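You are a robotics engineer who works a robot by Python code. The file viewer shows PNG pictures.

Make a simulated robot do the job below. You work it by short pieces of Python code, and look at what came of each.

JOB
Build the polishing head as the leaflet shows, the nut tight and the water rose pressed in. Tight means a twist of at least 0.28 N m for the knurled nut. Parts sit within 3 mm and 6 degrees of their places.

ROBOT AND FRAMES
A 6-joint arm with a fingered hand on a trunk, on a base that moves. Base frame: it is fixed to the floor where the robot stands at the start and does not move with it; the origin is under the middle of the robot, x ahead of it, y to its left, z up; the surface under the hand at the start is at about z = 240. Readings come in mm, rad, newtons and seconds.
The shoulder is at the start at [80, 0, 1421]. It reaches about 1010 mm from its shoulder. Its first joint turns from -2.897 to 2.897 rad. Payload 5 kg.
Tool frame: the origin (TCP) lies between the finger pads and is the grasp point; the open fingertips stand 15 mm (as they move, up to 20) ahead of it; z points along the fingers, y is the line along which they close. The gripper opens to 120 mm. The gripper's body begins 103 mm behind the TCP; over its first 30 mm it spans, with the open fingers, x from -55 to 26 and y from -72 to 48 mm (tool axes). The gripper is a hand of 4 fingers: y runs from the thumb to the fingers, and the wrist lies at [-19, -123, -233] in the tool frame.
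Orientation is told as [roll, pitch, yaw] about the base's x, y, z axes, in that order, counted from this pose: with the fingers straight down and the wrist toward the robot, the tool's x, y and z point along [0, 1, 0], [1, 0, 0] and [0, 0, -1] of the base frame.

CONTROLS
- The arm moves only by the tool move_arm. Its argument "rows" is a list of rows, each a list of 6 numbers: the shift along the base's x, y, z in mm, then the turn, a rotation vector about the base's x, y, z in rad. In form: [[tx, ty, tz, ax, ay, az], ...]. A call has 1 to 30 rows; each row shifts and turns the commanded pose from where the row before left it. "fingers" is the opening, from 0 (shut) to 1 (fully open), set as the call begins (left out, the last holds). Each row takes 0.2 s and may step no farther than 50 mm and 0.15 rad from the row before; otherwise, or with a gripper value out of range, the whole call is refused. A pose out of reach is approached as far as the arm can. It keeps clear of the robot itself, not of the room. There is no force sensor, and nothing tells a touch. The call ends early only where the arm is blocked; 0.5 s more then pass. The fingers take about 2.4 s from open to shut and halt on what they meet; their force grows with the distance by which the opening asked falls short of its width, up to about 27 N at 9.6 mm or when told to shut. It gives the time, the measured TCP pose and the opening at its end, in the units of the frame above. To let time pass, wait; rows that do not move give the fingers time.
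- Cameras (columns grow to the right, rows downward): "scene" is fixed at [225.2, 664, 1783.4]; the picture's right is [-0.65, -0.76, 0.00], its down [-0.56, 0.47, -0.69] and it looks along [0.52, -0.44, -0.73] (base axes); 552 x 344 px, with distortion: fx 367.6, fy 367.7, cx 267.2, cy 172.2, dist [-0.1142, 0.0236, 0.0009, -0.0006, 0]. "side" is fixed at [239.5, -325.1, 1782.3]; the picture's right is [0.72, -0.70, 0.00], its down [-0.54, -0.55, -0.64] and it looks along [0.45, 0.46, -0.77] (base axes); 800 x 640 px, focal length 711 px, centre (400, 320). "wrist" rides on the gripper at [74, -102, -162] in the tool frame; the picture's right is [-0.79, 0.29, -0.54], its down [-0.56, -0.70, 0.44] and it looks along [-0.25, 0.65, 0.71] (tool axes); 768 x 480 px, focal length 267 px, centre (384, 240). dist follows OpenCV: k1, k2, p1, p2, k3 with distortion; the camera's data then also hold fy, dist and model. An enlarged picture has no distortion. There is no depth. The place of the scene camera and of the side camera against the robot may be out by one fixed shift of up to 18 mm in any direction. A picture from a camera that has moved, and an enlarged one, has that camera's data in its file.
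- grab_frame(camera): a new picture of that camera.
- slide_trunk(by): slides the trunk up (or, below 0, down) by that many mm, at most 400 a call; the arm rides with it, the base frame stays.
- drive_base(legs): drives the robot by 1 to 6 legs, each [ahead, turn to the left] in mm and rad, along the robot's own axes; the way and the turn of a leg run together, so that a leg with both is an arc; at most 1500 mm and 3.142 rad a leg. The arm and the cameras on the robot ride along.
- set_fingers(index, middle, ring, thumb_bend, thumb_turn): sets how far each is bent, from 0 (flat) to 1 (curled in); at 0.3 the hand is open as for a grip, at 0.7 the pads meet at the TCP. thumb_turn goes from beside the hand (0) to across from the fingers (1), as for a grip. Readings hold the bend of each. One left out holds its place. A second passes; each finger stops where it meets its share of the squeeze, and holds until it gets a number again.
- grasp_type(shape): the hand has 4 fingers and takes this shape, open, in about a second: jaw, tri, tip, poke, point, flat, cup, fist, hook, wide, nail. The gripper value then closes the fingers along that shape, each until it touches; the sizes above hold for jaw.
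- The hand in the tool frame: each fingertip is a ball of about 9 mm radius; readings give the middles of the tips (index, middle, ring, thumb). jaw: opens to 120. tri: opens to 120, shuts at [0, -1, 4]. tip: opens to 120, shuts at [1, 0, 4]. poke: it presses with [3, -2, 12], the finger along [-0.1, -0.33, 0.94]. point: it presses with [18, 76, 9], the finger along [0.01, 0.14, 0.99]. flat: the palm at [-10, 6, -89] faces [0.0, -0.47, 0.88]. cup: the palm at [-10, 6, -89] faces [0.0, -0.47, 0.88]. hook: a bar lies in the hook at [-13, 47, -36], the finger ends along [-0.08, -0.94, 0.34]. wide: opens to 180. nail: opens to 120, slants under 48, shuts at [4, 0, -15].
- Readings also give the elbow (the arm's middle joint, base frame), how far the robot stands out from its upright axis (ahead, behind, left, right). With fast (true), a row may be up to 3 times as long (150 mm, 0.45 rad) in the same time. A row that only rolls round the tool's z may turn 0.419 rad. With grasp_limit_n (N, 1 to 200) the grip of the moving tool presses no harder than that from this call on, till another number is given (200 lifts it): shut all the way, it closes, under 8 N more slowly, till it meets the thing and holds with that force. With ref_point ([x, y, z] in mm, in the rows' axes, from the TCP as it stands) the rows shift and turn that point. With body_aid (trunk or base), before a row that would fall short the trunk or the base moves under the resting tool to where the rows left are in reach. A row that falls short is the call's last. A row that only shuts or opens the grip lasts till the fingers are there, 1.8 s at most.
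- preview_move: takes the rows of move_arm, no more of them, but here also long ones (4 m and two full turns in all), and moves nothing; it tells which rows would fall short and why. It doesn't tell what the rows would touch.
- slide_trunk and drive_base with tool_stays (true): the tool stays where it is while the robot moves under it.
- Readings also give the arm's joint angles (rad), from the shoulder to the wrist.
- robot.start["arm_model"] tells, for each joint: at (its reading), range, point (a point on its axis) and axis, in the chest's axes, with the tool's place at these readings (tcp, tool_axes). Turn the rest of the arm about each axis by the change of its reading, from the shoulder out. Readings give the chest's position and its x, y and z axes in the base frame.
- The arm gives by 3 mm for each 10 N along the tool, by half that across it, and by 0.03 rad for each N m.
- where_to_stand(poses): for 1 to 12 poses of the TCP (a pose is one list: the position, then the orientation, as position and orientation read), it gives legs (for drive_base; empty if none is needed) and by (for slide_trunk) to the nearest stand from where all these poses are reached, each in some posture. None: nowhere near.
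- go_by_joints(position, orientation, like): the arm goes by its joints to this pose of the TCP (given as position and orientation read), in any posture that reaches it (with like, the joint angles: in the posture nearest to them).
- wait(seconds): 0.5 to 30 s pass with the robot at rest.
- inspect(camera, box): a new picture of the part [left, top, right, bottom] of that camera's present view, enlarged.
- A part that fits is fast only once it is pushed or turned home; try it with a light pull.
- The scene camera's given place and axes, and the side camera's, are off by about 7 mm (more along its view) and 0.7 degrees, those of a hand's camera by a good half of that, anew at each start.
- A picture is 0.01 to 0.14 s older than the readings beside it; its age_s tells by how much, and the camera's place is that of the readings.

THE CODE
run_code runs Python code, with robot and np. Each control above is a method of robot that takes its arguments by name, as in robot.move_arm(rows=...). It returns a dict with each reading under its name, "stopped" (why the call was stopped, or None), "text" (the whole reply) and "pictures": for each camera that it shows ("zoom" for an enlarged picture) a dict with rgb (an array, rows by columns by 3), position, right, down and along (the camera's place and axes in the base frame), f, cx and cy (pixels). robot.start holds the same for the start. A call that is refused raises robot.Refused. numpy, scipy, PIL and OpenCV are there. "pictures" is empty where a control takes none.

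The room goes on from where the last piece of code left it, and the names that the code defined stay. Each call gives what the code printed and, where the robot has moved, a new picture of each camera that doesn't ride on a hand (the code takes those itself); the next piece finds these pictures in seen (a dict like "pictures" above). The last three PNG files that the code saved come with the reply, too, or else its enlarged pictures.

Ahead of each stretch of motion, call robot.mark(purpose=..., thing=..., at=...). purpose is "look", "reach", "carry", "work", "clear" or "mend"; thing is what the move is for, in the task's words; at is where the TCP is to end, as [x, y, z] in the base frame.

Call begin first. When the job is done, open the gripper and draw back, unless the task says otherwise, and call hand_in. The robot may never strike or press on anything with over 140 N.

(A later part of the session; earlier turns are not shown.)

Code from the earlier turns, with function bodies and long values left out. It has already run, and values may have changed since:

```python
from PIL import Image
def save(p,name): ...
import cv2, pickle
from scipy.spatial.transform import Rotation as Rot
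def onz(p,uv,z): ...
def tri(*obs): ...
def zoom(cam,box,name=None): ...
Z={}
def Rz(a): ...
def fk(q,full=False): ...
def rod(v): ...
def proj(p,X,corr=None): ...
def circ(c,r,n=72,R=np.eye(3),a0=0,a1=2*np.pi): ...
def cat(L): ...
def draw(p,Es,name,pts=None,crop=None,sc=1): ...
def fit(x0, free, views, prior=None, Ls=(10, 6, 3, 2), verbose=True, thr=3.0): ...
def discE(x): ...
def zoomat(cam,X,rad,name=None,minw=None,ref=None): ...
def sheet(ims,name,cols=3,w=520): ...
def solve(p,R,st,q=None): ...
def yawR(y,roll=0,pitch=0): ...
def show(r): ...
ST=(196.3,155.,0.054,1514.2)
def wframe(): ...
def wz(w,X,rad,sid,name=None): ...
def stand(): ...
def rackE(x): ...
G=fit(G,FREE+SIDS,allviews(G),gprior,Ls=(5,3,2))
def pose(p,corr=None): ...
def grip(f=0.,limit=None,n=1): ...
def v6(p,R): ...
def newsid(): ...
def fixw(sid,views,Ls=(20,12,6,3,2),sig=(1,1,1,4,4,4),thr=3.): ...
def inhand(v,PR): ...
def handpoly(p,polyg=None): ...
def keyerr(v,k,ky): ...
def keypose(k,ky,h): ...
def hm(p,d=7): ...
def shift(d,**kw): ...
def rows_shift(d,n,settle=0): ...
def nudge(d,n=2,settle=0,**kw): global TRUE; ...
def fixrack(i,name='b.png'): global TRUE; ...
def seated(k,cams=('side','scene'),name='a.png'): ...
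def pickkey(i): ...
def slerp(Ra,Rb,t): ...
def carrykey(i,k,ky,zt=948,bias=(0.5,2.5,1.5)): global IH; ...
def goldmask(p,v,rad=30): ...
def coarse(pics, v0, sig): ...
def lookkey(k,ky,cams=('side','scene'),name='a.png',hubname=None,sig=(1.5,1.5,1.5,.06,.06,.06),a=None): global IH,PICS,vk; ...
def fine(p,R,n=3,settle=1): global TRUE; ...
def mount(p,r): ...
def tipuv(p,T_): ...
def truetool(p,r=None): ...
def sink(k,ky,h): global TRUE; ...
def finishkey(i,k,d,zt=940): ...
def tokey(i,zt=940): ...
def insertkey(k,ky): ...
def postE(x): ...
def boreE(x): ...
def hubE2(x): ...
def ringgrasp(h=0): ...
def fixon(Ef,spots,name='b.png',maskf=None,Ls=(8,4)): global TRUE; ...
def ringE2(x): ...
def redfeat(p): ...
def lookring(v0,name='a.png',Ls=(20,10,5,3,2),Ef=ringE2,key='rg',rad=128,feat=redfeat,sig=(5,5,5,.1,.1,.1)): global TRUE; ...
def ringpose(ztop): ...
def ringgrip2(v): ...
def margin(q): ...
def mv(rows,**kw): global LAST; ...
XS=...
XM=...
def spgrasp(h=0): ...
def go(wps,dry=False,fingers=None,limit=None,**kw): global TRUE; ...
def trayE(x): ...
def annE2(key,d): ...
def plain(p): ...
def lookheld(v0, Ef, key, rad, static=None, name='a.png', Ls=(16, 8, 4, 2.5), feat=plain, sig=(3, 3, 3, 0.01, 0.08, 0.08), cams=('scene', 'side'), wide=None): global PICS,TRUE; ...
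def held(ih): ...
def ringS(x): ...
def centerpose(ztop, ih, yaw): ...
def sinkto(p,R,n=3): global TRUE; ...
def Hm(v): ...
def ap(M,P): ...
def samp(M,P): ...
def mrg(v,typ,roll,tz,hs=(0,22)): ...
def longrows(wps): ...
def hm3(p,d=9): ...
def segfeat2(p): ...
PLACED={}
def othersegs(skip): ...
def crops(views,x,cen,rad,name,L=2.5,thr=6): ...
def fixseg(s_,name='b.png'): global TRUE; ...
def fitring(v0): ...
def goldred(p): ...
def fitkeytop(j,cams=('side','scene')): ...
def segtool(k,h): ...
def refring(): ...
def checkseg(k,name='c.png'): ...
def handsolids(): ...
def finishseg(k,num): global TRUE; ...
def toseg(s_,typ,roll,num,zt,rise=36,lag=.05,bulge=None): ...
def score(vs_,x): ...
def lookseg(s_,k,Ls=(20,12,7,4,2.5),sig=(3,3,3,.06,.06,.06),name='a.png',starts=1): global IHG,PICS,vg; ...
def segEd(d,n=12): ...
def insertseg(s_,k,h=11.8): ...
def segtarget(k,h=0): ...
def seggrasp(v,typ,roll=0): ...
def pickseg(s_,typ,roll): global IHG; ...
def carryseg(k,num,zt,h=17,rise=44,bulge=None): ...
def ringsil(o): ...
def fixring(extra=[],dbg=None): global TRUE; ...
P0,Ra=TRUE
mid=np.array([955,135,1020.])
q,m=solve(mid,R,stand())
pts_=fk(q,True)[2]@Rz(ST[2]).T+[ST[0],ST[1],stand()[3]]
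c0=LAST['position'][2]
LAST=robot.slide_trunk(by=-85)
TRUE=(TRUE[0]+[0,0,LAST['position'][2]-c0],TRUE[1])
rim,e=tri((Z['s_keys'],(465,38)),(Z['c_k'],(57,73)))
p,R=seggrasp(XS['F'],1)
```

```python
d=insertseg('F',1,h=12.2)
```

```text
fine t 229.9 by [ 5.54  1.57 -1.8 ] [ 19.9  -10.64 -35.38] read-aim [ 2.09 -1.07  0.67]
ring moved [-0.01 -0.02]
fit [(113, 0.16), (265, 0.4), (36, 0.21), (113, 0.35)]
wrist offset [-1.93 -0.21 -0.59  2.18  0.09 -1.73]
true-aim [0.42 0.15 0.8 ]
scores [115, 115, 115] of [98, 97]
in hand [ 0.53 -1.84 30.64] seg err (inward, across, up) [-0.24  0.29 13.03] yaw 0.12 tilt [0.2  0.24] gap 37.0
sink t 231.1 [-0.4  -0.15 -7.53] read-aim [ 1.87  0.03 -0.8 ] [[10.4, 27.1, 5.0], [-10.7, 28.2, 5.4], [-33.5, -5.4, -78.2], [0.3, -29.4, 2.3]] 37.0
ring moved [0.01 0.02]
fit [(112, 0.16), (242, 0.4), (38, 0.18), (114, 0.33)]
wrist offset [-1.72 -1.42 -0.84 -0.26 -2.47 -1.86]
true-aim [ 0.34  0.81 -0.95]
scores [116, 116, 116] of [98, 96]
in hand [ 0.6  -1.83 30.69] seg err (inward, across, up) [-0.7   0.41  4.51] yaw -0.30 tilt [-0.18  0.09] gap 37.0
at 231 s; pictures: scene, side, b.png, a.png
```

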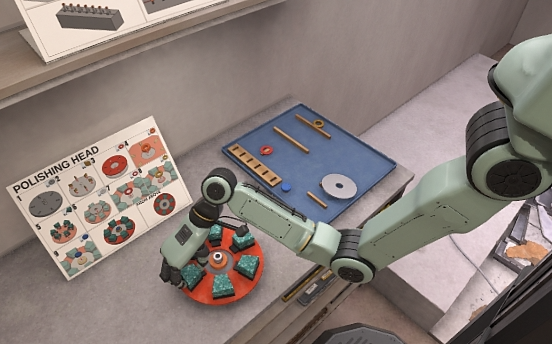

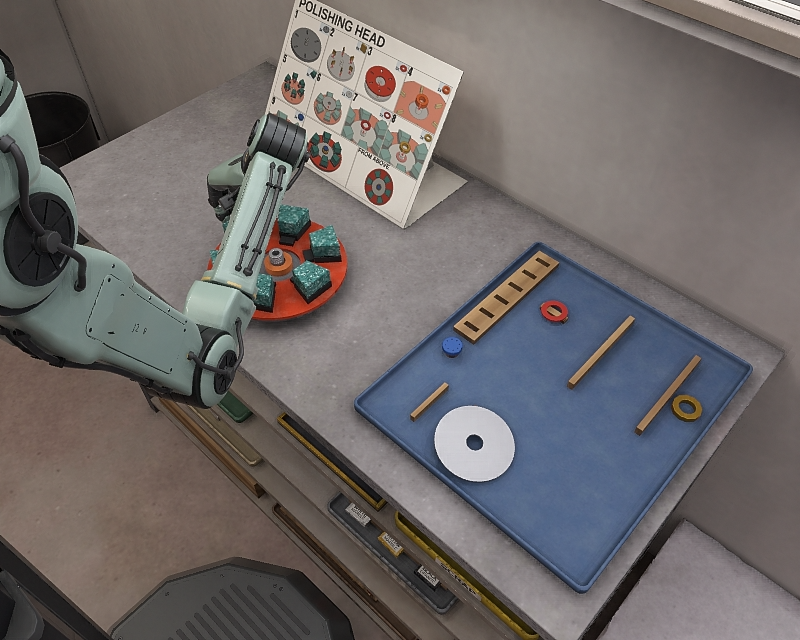

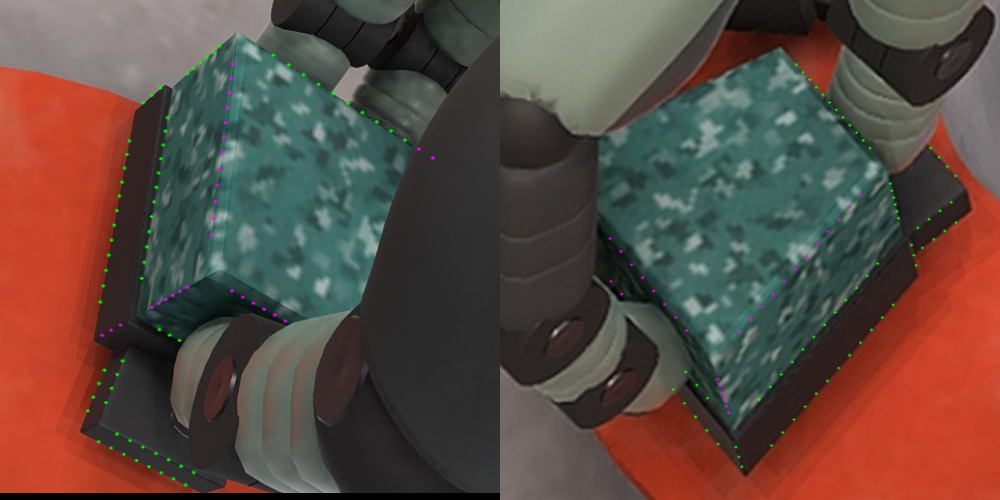

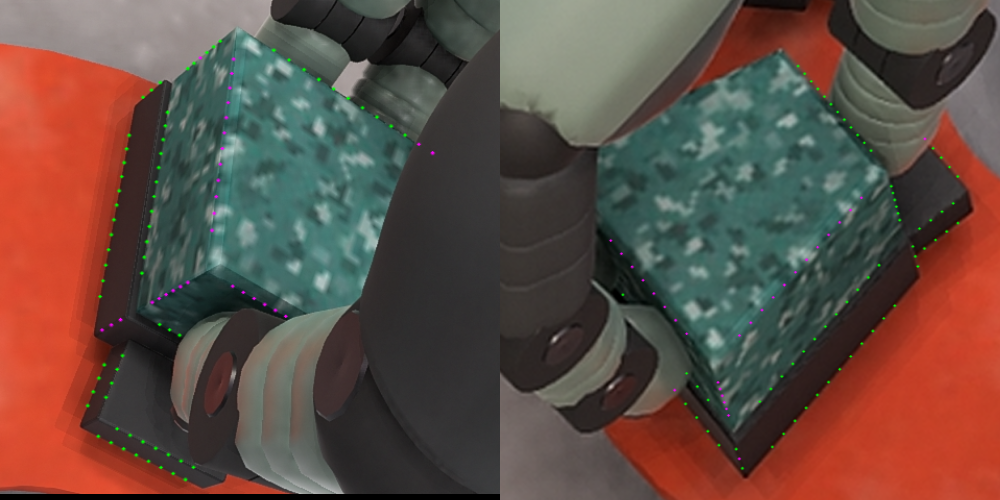

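```python
finishseg(1,6)
DK=G['disc'].copy();print(DK,np.degrees(DK[3:]))
pa=zoomat('side',[640,-10,862],70);pb_=zoomat('scene',[640,-10,862],55)
def grid(p,name,z,xs,ys,sc=1):
    im=cv2.resize(p['rgb'],None,fx=sc,fy=sc,interpolation=cv2.INTER_CUBIC)
    for x_ in xs:
        for y_ in ys:
            u=proj(p,[x_,y_,z])[0]*sc;cv2.circle(im,(int(u[0]),int(u[1])),2,(255,255,0),-1)
        cv2.putText(im,str(x_),(int(u[0])+3,int(u[1])),0,.4,(255,255,0))
    Image.fromarray(im).save(name)
grid(pa,'a.png',866,range(590,621,10),range(-90,31,20));grid(pb_,'b.png',866,range(590,621,10),range(-90,31,20),sc=2)
print('corner',tri((zoom('side',[335,385,385,425]),(400,320)),(zoom('scene',[300,215,340,240]),(276,172))))
zoom('side',[340,385,420,449],'c.png');
```

```text
fine t 231.8 by [-0.21 -0.41 -4.8 ] [0. 0. 0.] read-aim [ 1.33 -1.17  0.85]
grip t 233.2 gap 57.4 [[11.4, 37.5, 6.0], [-10.7, 38.1, 5.1], [-33.3, -9.4, -66.7], [-0.3, -38.7, 2.6]] [677.4, 522.1, 916.8]
[671.53 -33.08 870.79   0.15   0.01] [8.82 0.44]
corner (array([595.84, 132.12, 867.31]), [0.7, 0.7])
at 233 s; pictures: scene, side, a.png, b.png, c.png
```

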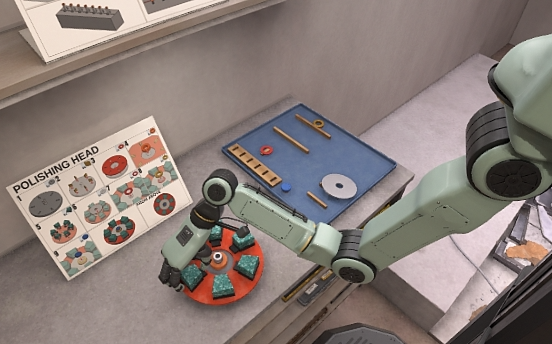

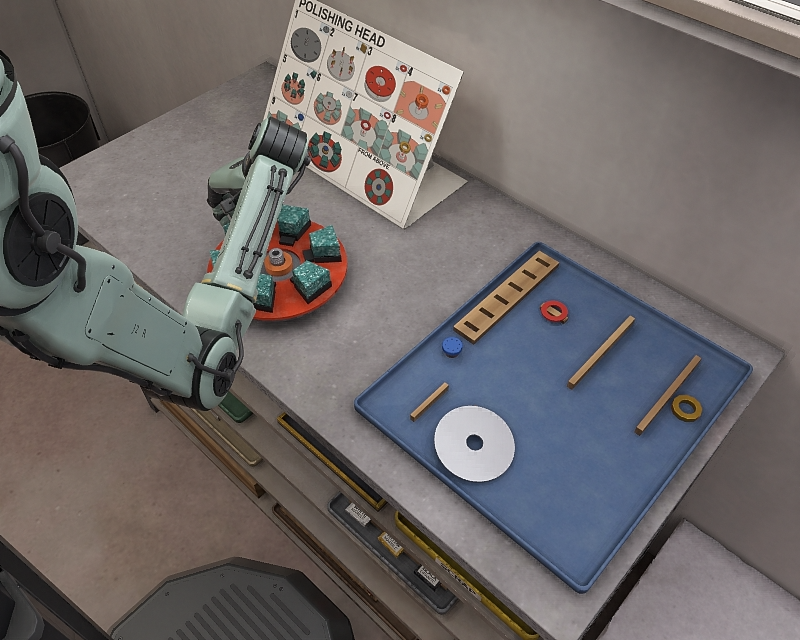

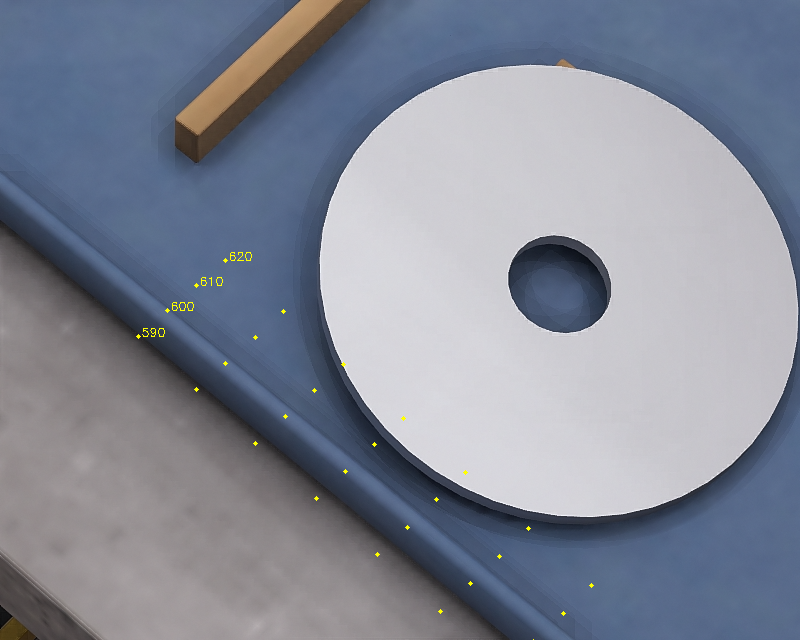

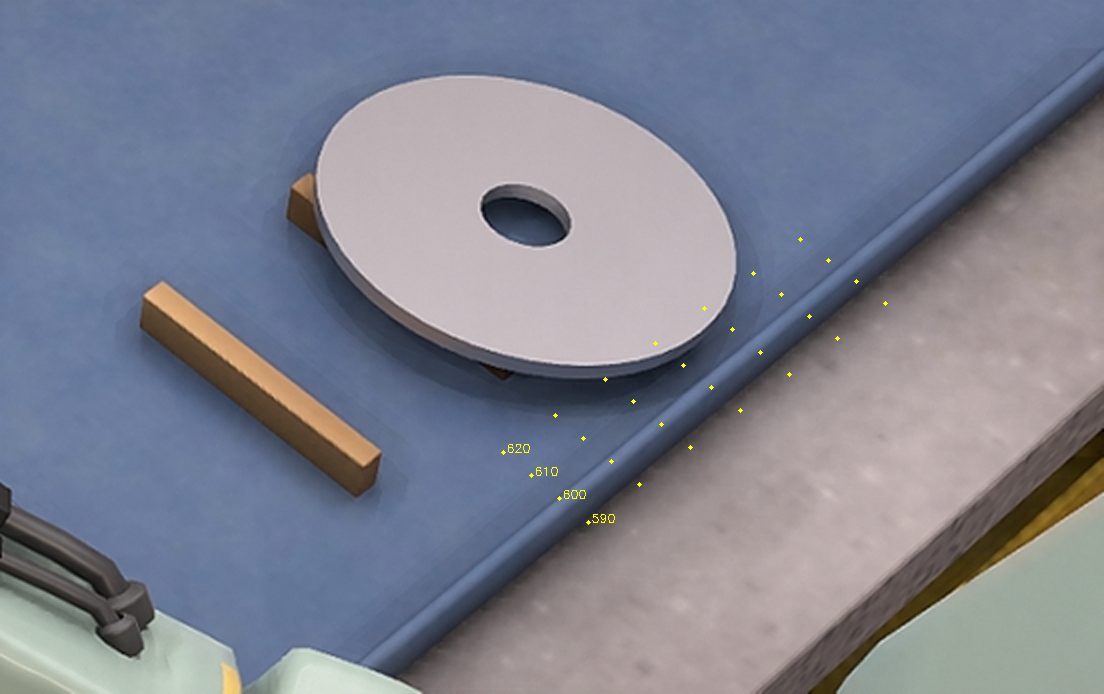

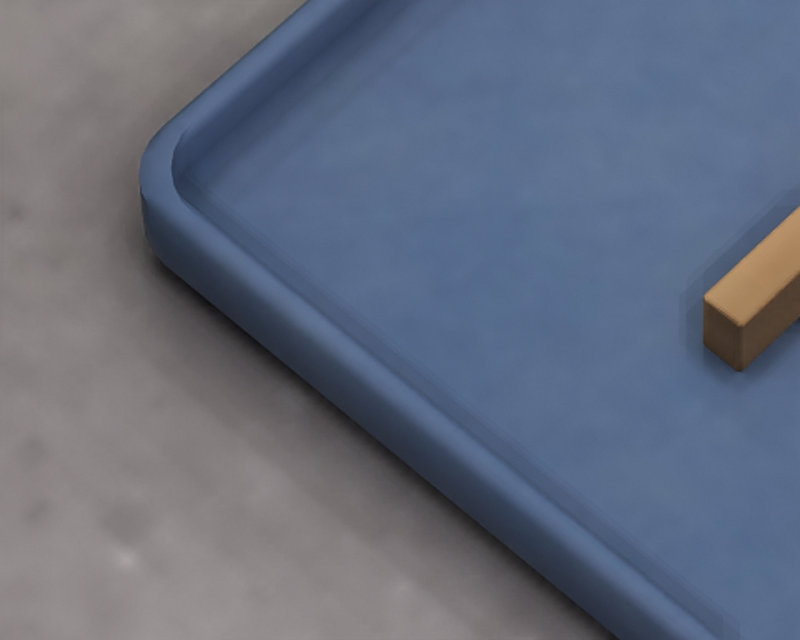

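```python
print('barA',onz(pa,(176,118),870.7),onz(pa,(197,136),870.7),onz(pb_,(381/2,455/2),870.7),onz(pb_,(362/2,461/2),870.7),onz(pb_,(162/2,282/2),870.7),onz(pb_,(143/2,293/2),870.7))
print('barB',onz(pa,(562,60),870.7),onz(pb_,(291/2,186/2),870.7),onz(pb_,(308/2,175/2),870.7),onz(pb_,(504/2,381/2),856.7))
Rd=Rot.from_rotvec([np.radians(9.5),0,0]).as_matrix()@yawR(1.0)
robot.mark(purpose='reach',thing='clamp disc',at=list(DK[:3]+Rd[:,1]*75))
p=DK[:3]+Rd[:,1]*75+[0,0,32];P0,Ra=TRUE
go([(P0+[0,0,40],Ra),(np.r_[P0[:2]*.93+p[:2]*.07,964],slerp(Ra,Rd,.08)),(np.r_[P0[:2]*.45+p[:2]*.55,955],slerp(Ra,Rd,.7)),(p+[0,10,18],Rd),(p,Rd)],blend=18)
LAST=robot.grasp_type(shape='tip');print(LAST['fingertips'],LAST['bend'])
LAST=robot.set_fingers(index=.25,thumb_bend=.25);print(LAST['fingertips'],LAST['bend'],LAST['finger_gap'])
G['disc']=DK
ps=fixon(lambda x:cat([discE(x),rackE(x)]),[(DK[:3]+[90,70,0],170),(DK[:3],65)])
checkseg(1);checkseg(0,name=None)
zoomat('scene',TRUE[0],90,'a.png');
```

```text
barA [637.82  65.37 870.7 ] [637.88  58.   870.7 ] [637.68  59.34 870.7 ] [639.42  64.7  870.7 ] [717.45  62.71 870.7 ] [717.84  69.5  870.7 ]
barB [719.71   9.54 870.7 ] [720.38  10.07 870.7 ] [720.33   3.41 870.7 ] [641.2    5.25 856.7 ]
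n 17 m 0.17 t 237.1 at [750.1 -32.7 901.2] read-aim [ 3.58 -0.91 -1.81] [0.18 1.88 8.79] gap 57.7
[[0.2, 68.1, 3.4], [-12.7, -2.7, -51.9], [-32.7, -8.8, -65.4], [-0.2, -69.7, 2.1]] [0.31, 0.91, 0.95, 0.3, 0.98]
[[9.4, 73.7, 0.7], [-11.7, -3.4, -55.2], [-32.7, -8.8, -65.4], [0.3, -75.6, 0.5]] [0.28, 0.93, 0.95, 0.34, 0.98] 134.3
fit [(122, 0.12)]
wrist offset [ 0.59 -0.24 -0.05 -1.44  0.29  0.14]
fit [(122, 0.12), (50, 0.11)]
wrist offset [ 0.61 -0.12 -0.01 -2.05  0.22  0.18]
true-aim [ 2.97 -1.03 -2.9 ] [-3.11  0.67  8.55]
fit [(106, 0.31), (111, 0.26)]
placed 1 [ 0.96 -0.03  0.23] yaw -0.07 tilt [ 0.17 -0.24]
fit [(106, 0.26), (106, 0.2)]
placed 0 [ 0.02 -0.74  0.26] yaw -0.21 tilt [ 0.14 -0.01]
at 239 s; pictures: scene, side, b.png, c.png, a.png
```

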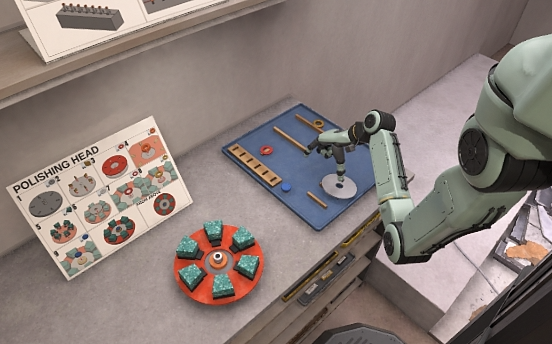

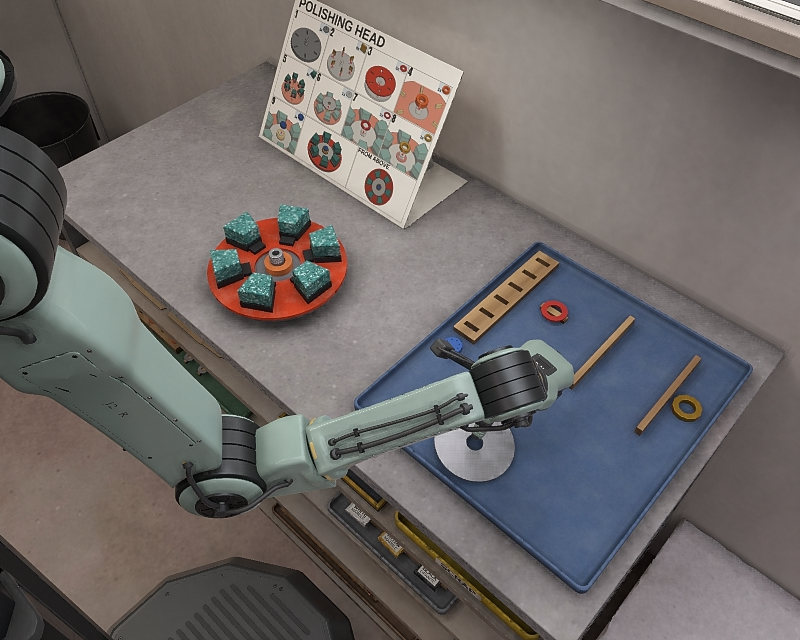

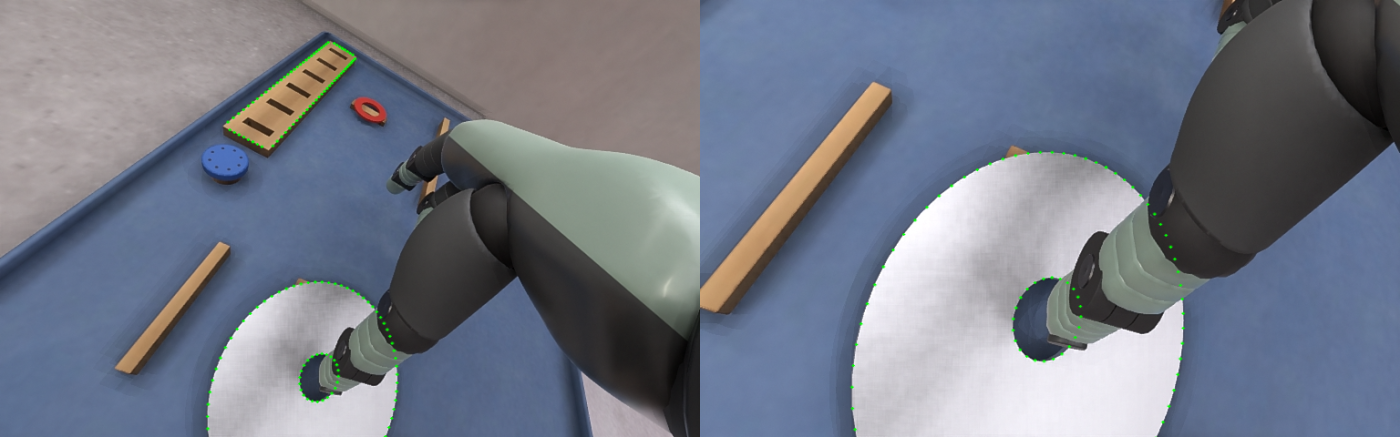

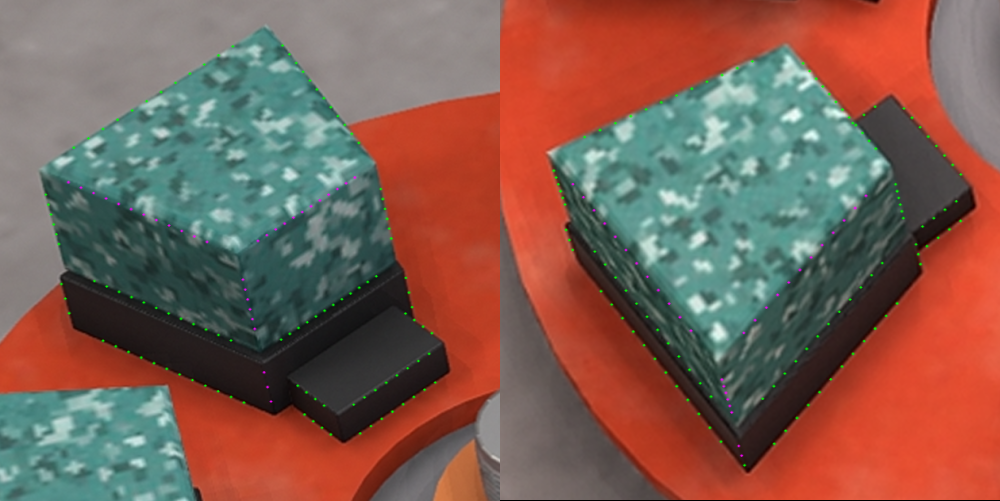

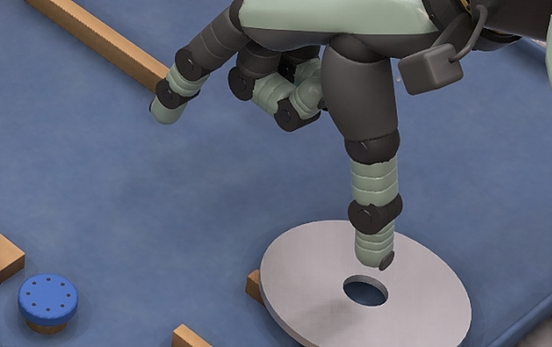

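```python
print(LAST['fingertips'],LAST['position'])
w=wframe()
save(w,'a.png')
a=zoomat('side',[690,-10,875],130,'b.png');b=zoomat('scene',[690,-10,875],130,'c.png')
```

```text
[[9.4, 73.7, 0.7], [-11.7, -3.4, -55.2], [-32.7, -8.8, -65.4], [0.3, -75.6, 0.5]] [750.2, -32.8, 900.8]
at 239 s; pictures: a.png, b.png, c.png
```

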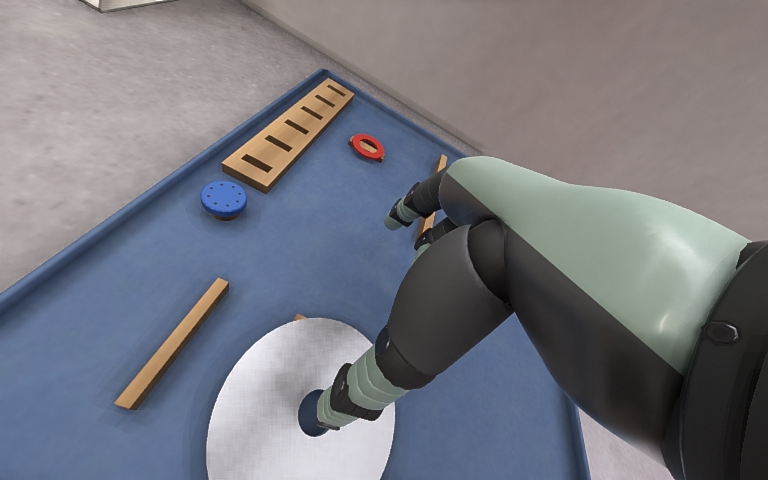

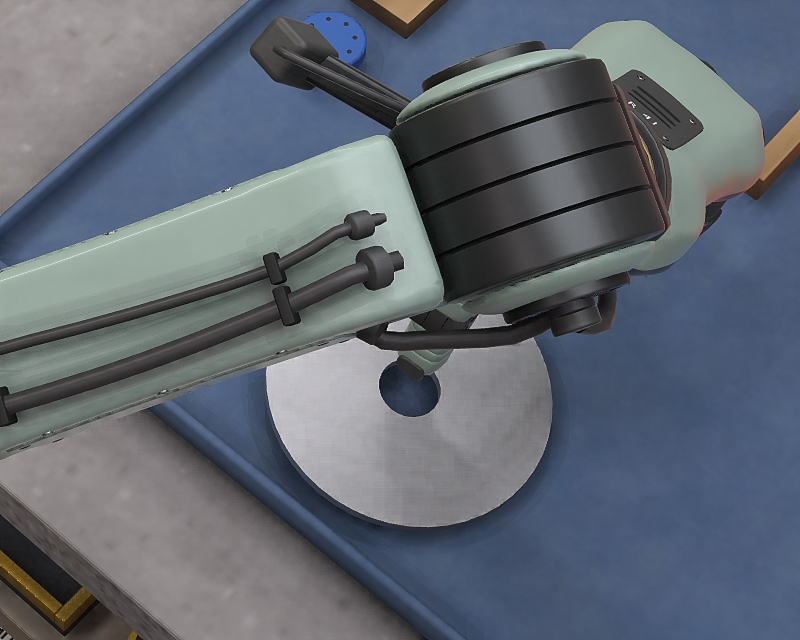

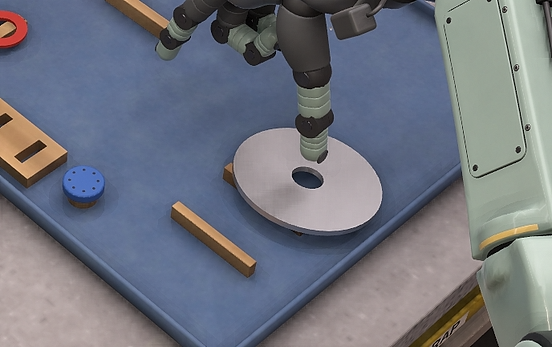

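```python
print(G.keys());print(XM.keys());print(G['disc'],G['discd'])
ps=fixon(discE,[(G['disc'][:3],75)],name='a.png')
th=TRUE[0]+TRUE[1]@np.array(LAST['fingertips'][3]);ix=TRUE[0]+TRUE[1]@np.array(LAST['fingertips'][0]);print(th,ix)
p=zoomat('scene',[880,-40,860],130,'b.png')
Es=[circ(np.array([ix[0],ix[1],858]),9,16),circ(np.array([ix[0]+26,ix[1]+19,858]),9,16)]
draw(p,Es,'b.png',sc=2)
pw=wz(w,[880,-40,860],130,ps[0]['id']);draw(pw,Es,'c.png');
```

```text
dict_keys(['hub', 'hubd', 'ring', 'ringd', 'side', 'scene', 'wrist', 'keyd', 'k0', 'k1', 'k2', 'k3', 'k4', 'k5', 'disc', 'discd', 'spacer', 'spacerd', 'washer', 'washerd', 'rack', 'rackd', 'p0', 'p1', 'p2', 'post', 'postd'])
dict_keys(['spacer', 'spacerd', 'washer', 'washerd'])
[671.53 -33.08 870.79   0.15   0.01] [58.94 12.67]
fit [(49, 0.09)]
wrist offset [ 0.28 -0.32  0.01 -1.14 -1.45 -0.03]
fit [(49, 0.09)]
wrist offset [ 0.28 -0.33  0.02 -1.1  -1.45 -0.04]
true-aim [-0.05 -0.07  0.16] [ 0.94 -1.67 -0.21]
[673.85 -34.44 899.53] [822.86 -21.62 901.39]
at 239 s; pictures: a.png, b.png, c.png
```

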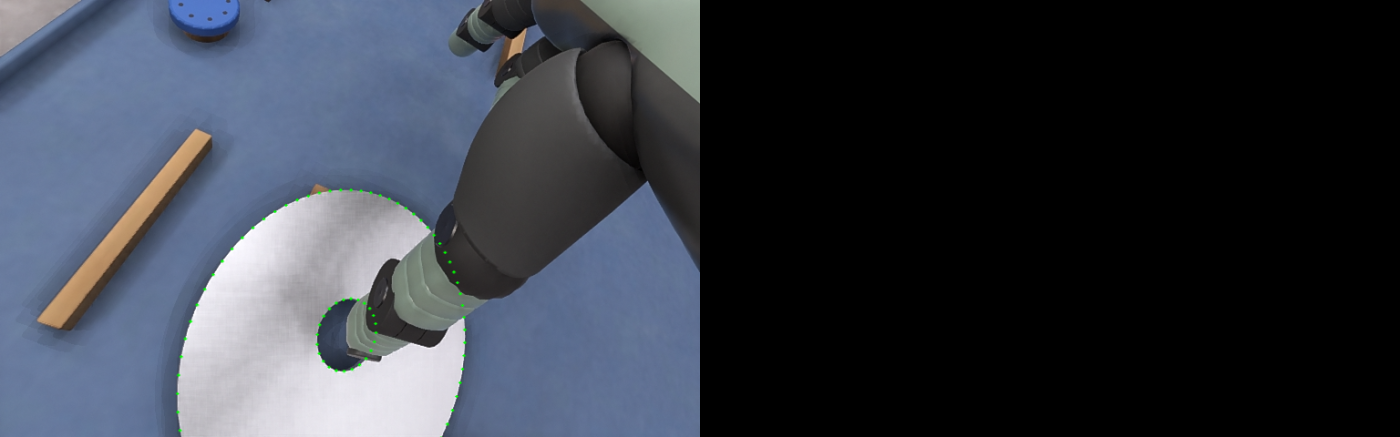

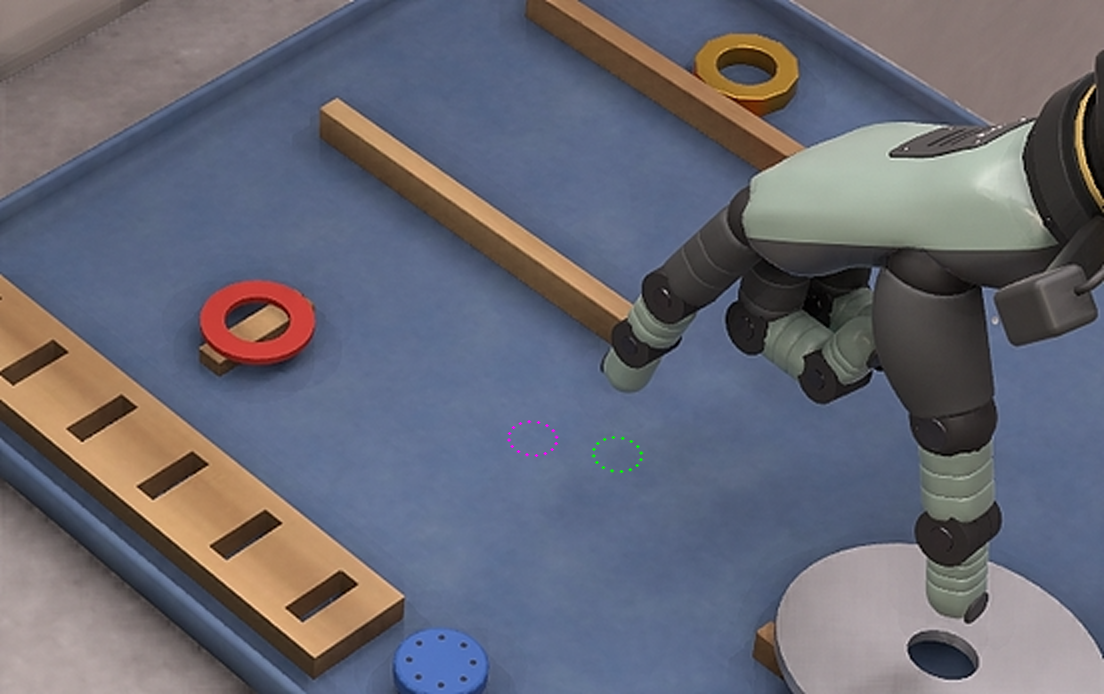

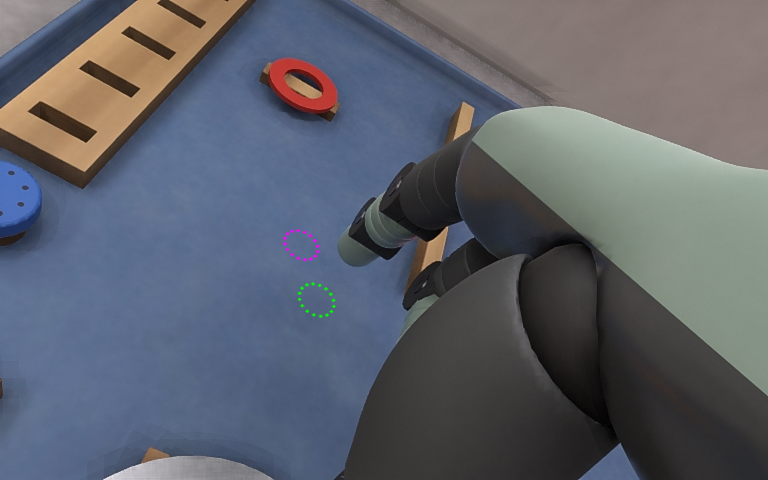

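```python
Rd=TRUE[1];tho=Rd@np.array(LAST['fingertips'][3])
p1=np.array([672.5,-33.1,870.0])-tho
robot.mark(purpose='reach',thing='clamp disc',at=[float(a) for a in p1])
go([(p1+[0,0,12],Rd),(p1,Rd)],vmax=20,blend=3)
w=wframe();sid=newsid();a=wz(w,G['disc'][:3],45,sid,'a.png');b=zoomat('side',G['disc'][:3],45,'b.png');c=zoomat('scene',G['disc'][:3],45,'c.png');print(LAST['fingertips'])
```

```text
n 4 m 0.40 t 240.5 at [749.2 -33.4 874.6] read-aim [ 1.12 -1.85  3.87] [2.34 2.9  0.45] gap 137.6
[[9.3, 78.4, 0.2], [-11.7, -3.4, -55.2], [-32.7, -8.8, -65.4], [0.3, -75.6, 0.5]]
at 240 s; pictures: scene, side, a.png, b.png, c.png
```

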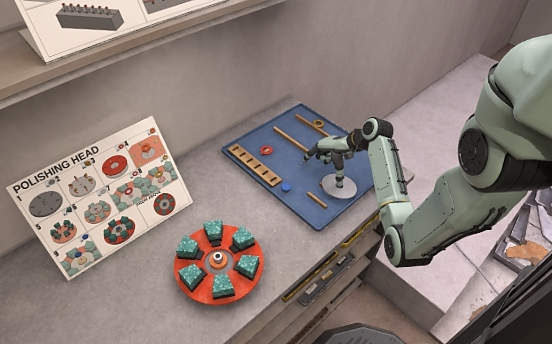

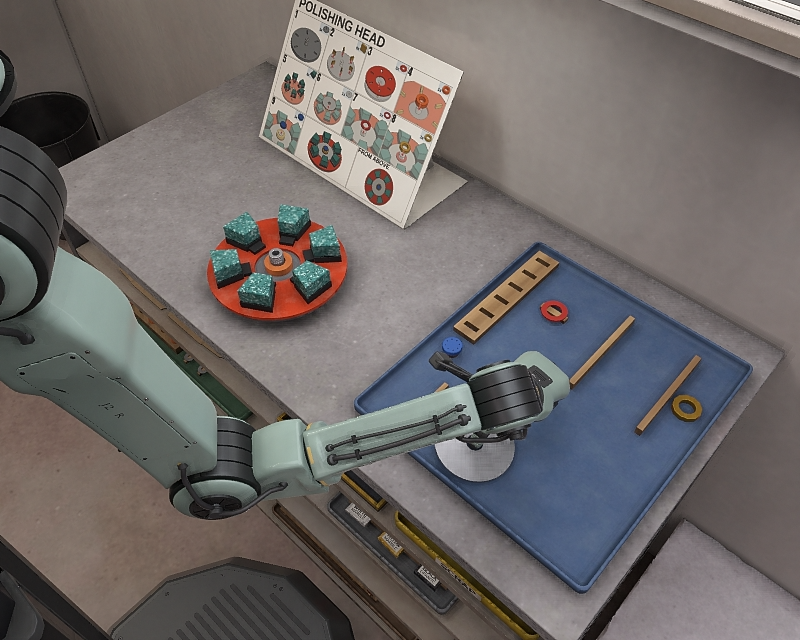

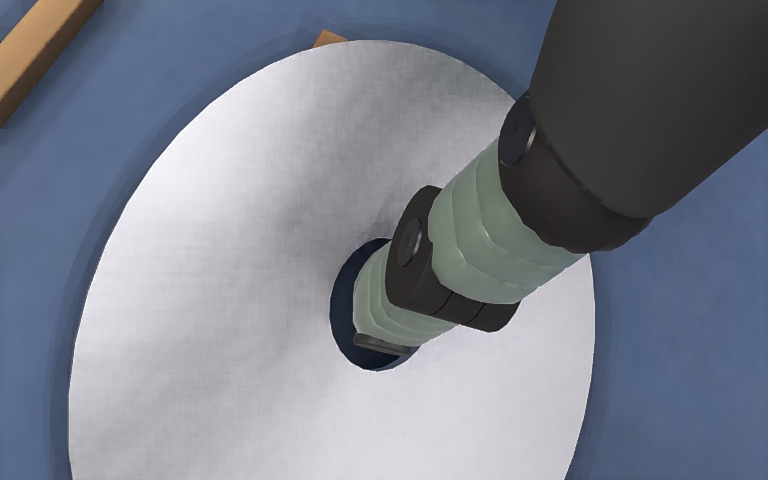

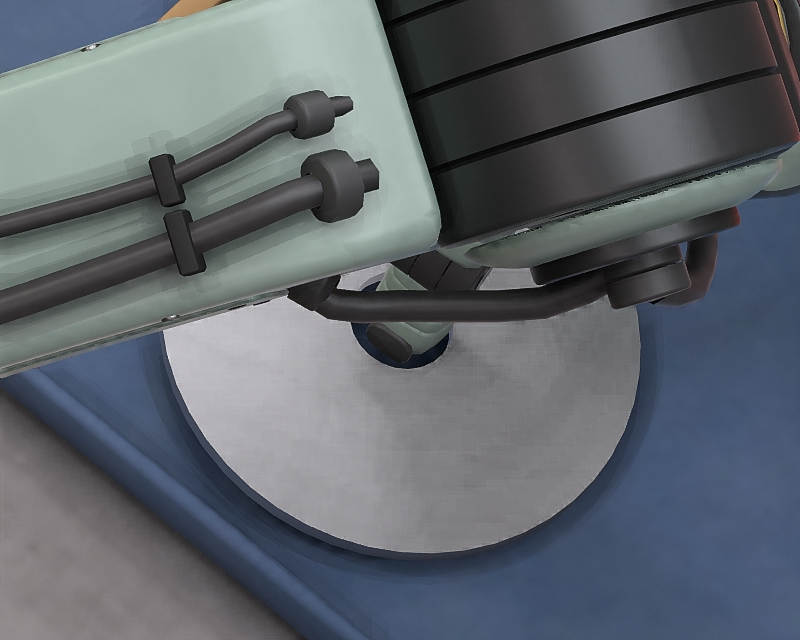

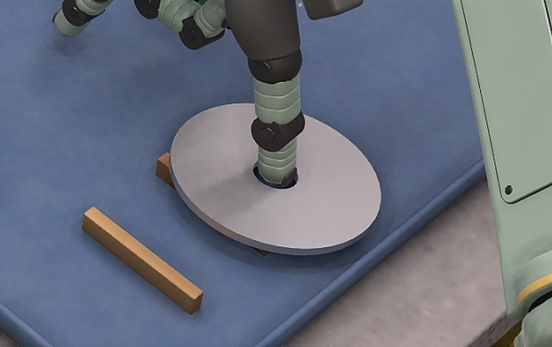

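```python
T0=TRUE
ps=fixon(discE,[(G['disc'][:3],75)],name='a.png')
print(TRUE[0],TRUE[0]+TRUE[1]@np.array(LAST['fingertips'][3]),TRUE[0]+TRUE[1]@np.array(LAST['fingertips'][0]))
pv=[plain(zoomat(c,G['disc'][:3],70)) for c in ('scene','side')]
x=fit({**G},['disc'],[(p,discE) for p in pv],Ls=(5,3,2),prior=lambda y:(y['disc']-G['disc'])/[2,2,1,.02,.02]);print(x['disc'])
```

```text
fit [(51, 0.11)]
wrist offset [ 0.29  0.56 -0.58 -0.08 -0.82  0.37]
fit [(50, 0.11)]
wrist offset [ 0.24  0.53 -0.55  0.09 -1.15  0.26]
true-aim [ 0.51 -0.66  3.45] [1.1  0.68 0.35]
[748.59 -32.21 874.19] [673.01 -33.79 873.5 ] [826.72 -20.97 875.76]
fit [(81, 0.06), (62, 0.19)]
[671.45 -33.11 870.83   0.15   0.01]
at 240 s; pictures: a.png
```

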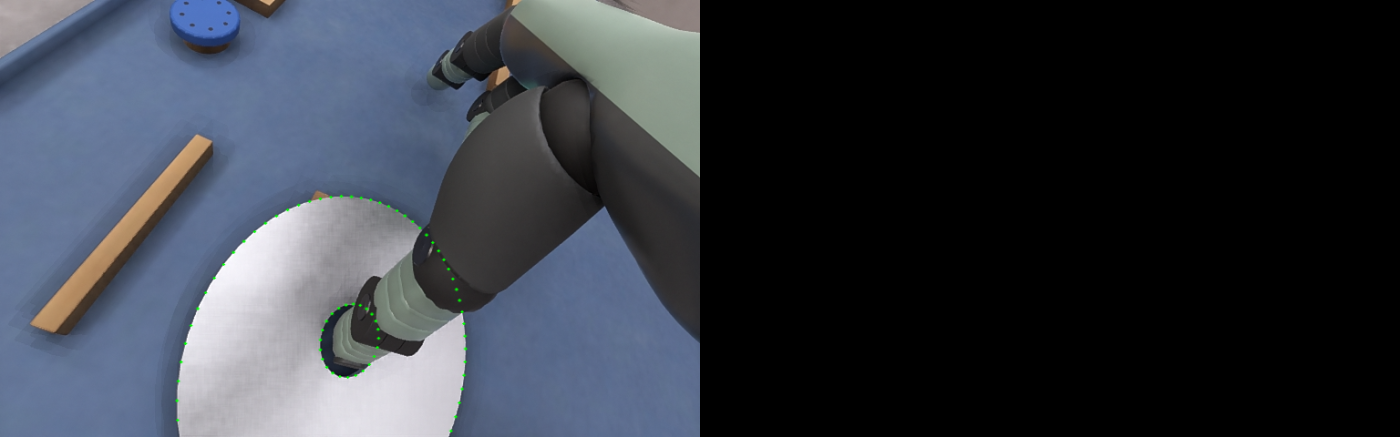

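```python
Rd=TRUE[1];p0=TRUE[0].copy()
pe=p0+[26,22,-2.8]
robot.mark(purpose='work',thing='clamp disc',at=[float(a) for a in pe])
rows=[[0,0,-2.5,0,0,0],[1.5,1.3,-1.5,0,0,0]]+[[24.5/5,20.7/5,1.2/5,0,0,0]]*5
mv(rows);TRUE=(pe,Rd);print(LAST['position'],pe,LAST['fingertips'],LAST['time'])
d0=G['disc']+[23.5,20,1.7,.035,0]
pv=[plain(zoomat(c,d0[:3],75)) for c in ('scene','side')]
x=fit({**G,'disc':d0},['disc'],[(p,discE) for p in pv],Ls=(14,8,5,3,2),prior=lambda y:(y['disc']-d0)/[5,5,2,.04,.02]);print(x['disc'])
sheet([draw(p,[discE(x)],None) for p in pv],'a.png',cols=2,w=700)
```

```text
[773.3, -10.4, 871.1] [774.59 -10.21 871.39] [[9.3, 78.4, 0.2], [-11.7, -3.4, -55.2], [-32.7, -8.8, -65.4], [6.7, -69.3, 1.8]] 242.4
fit [(69, 0.46), (43, 0.37)]
[701.5  -11.38 870.94   0.16  -0.02]
at 242 s; pictures: scene, side, a.png
```

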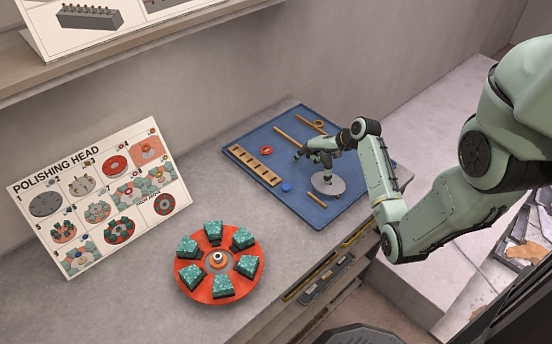

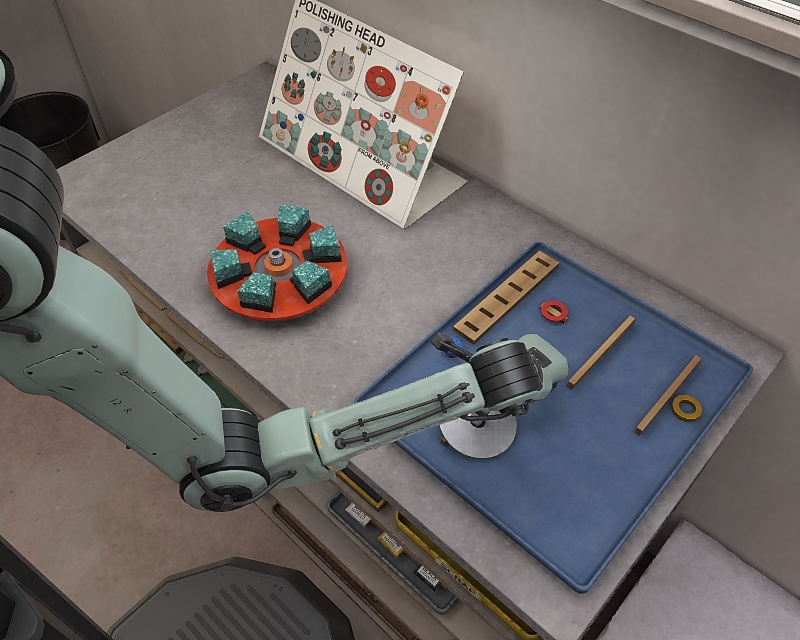

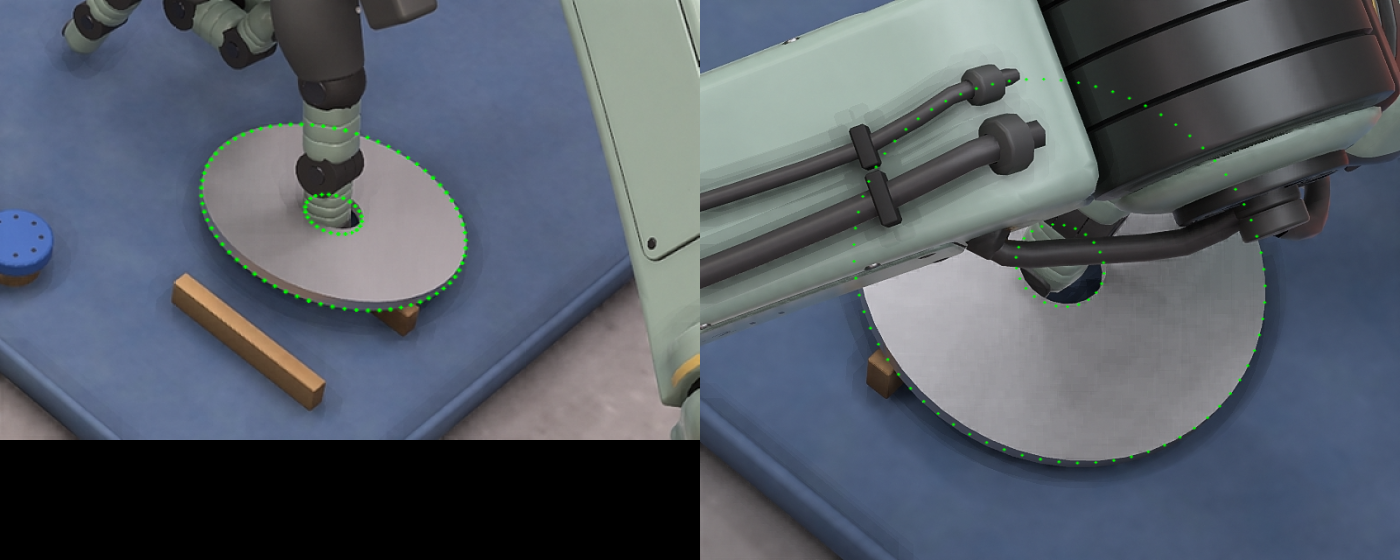

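```python
print(LAST['text'])
def discE2(key='disc',T=5.0):
    # top edges plus the visible part of the lower edge need the eye point
    def mk(p):
        o=pose(p)[1]
        def f(x,_c={}):
            v=x[key];R=rod([*v[-2:],0]);c=v[:3];n=R[:,2]
            top=circ(c,G['discd'][0],72,R);hole=circ(c,G['discd'][1],24,R);bot=circ(c-n*T,G['discd'][0],72,R)
            if 'm' not in _c: _c['m']=((bot[0]-(c-n*T))*(o-bot[0])).sum(1)/np.linalg.norm(o-bot[0],axis=1)/G['discd'][0]>.25
            return cat([top,hole,(bot[0][_c['m']],bot[1][_c['m']])])
        return f
    return mk
d0=np.array([702.5,-11,872.8,.19,0])
w=wframe();sid=newsid();pw=wz(w,d0[:3],75,sid);pw['mask']=hm(pw,11)&handpoly(pw)
pv=[plain(zoomat(c,d0[:3],75)) for c in ('scene','side')]
vs=[(p,discE2()(p)) for p in pv]
x=fit({**G,'disc':d0},['disc'],vs,Ls=(6,4,3,2),prior=lambda y:(y['disc']-d0)/[5,5,2,.04,.02]);print(x['disc'])
fixw(sid,[(pw,lambda y:discE(x))],Ls=(16,8,4,2));tt=truetool(pw);print(tt[0],tt[0]-TRUE[0])
th=tt[0]+tt[1]@np.array(LAST['fingertips'][3]);print('thumb',th)
sheet([draw(p,[f(x)],None) for p,f in vs],'a.png',cols=2,w=700)
draw(pw,[discE(x),circ(th,9,20)],'b.png');
```

```text
time: 242.4
position: [773.3, -10.4, 871.1]
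orientation: [0.165, 0.0, 0.029]
finger_gap: 133.3
shape: fingers
bend: [0.25, 0.93, 0.95, 0.34, 0.97]
fingertips: [[9.3, 78.4, 0.2], [-11.7, -3.4, -55.2], [-32.7, -8.8, -65.4], [6.7, -69.3, 1.8]]
joint angles: [0.6, 0.166, 0.0, 1.705, 0.461, -1.389, -0.494]
elbow: [364.1, 101.9, 1032.2]
joints allow a turn about the tool's z of: [2.094, -1.745]
trunk travel left (down, up): [-708.0, 132.0]
robot x, y, heading: [197.0, 156.7, 0.056]
stands out: [658.0, 296.0, 338.0, 338.0]
chest position: [195.2, 153.2, 1428.3]
chest axes: [[0.9985, 0.0544, 0.0], [-0.0544, 0.9985, 0.0004], [0.0, -0.0004, 1.0]]
fit [(102, 0.14), (77, 0.17)]
[701.79 -11.78 873.16   0.2    0.01]
fit [(46, 0.1)]
wrist offset [ 0.02  0.79 -1.21  2.76 -1.28  0.01]
[773.99 -10.71 870.82] [-0.61 -0.5  -0.56]
thumb [704.52  -5.77 870.06]
at 242 s; pictures: a.png, b.png
```

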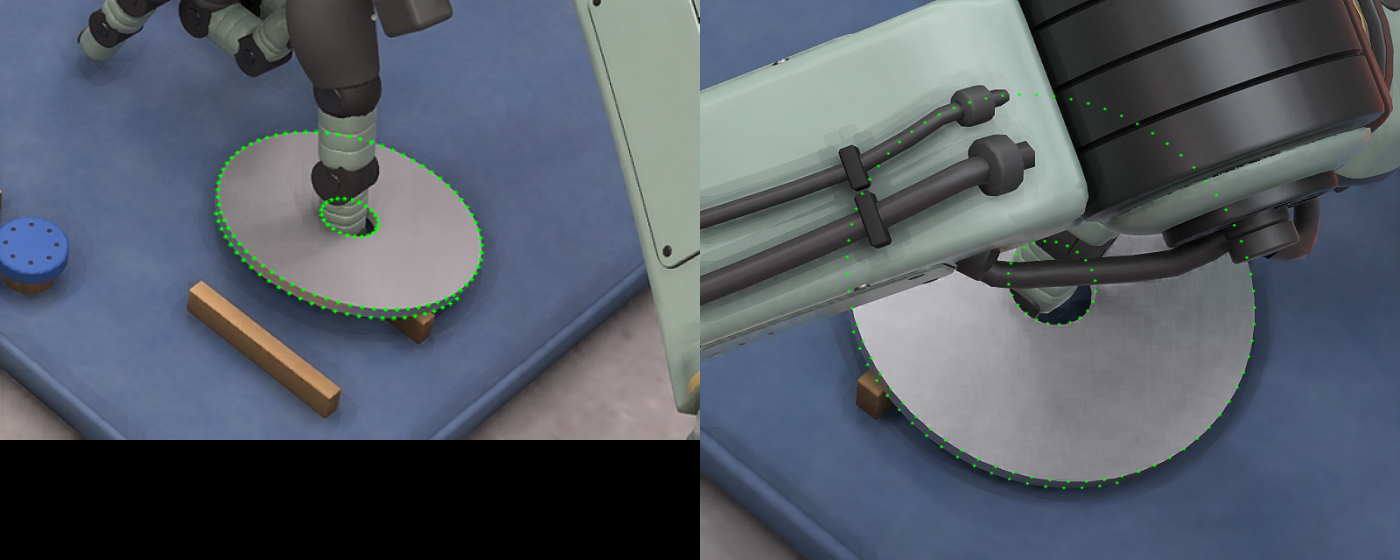

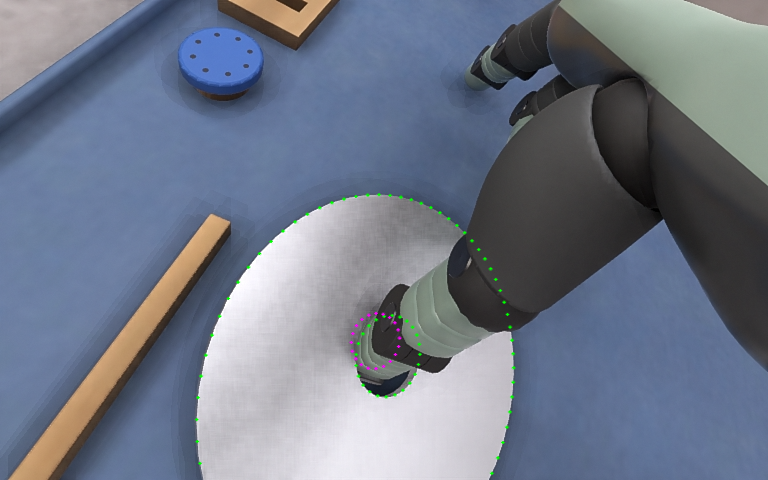

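```python
TRUE=tt;DK=x['disc'].copy();G['disc']=DK.copy()
nD=rod([DK[3],DK[4],0])[:,2]
Rg=rod([DK[3],DK[4],0])@yawR(1)
ph=DK[:3]+nD*20
robot.mark(purpose='reach',thing='clamp disc',at=[float(a) for a in DK[:3]])
d=np.array([-2.5,-4,0])
mv([[-2.,-3.5,1.,0,0,0]]+[[float(a) for a in np.r_[nD*8,0,0,0]]]+[[float(a) for a in np.r_[nD*14,0,0,0]]]);TRUE=(TRUE[0]+[-2,-3.5,1]+nD*22,TRUE[1]);print(LAST['fingertips'],LAST['bend'])
go([(ph,Rg)],fingers=1,vmax=30);print(LAST['fingertips'],LAST['text'])
```

```text
[[9.3, 78.4, 0.2], [-11.7, -3.4, -55.2], [-32.7, -8.8, -65.4], [-0.8, -71.7, 1.2]] [0.25, 0.93, 0.95, 0.33, 0.96]
n 5 m 0.32 t 244.9 at [701.  -14.7 892.3] read-aim [-0.97  1.09 -0.45] [-11.05  -0.6   -3.95] gap 111.9
[[0.3, 67.8, 2.9], [-11.7, -3.4, -55.2], [-32.7, -8.8, -65.4], [0.4, -69.7, 2.0]] time: 244.9
position: [701.0, -14.7, 892.3]
orientation: [0.191, 0.005, 0.014]
finger_gap: 111.9
shape: tip
bend: [0.31, 0.93, 0.95, 0.24, 0.97]
fingertips: [[0.3, 67.8, 2.9], [-11.7, -3.4, -55.2], [-32.7, -8.8, -65.4], [0.4, -69.7, 2.0]]
joint angles: [0.721, 0.049, 0.0, 1.915, 0.518, -1.531, -0.52]
elbow: [321.4, 119.3, 1024.8]
joints allow a turn about the tool's z of: [1.745, -1.047]
trunk travel left (down, up): [-708.0, 132.0]
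robot x, y, heading: [197.0, 156.7, 0.056]
stands out: [575.0, 296.0, 338.0, 338.0]
chest position: [194.4, 153.5, 1428.1]
chest axes: [[0.9985, 0.0545, 0.0001], [-0.0545, 0.9985, -0.0001], [-0.0001, 0.0001, 1.0]]
at 245 s; pictures: scene, side
```

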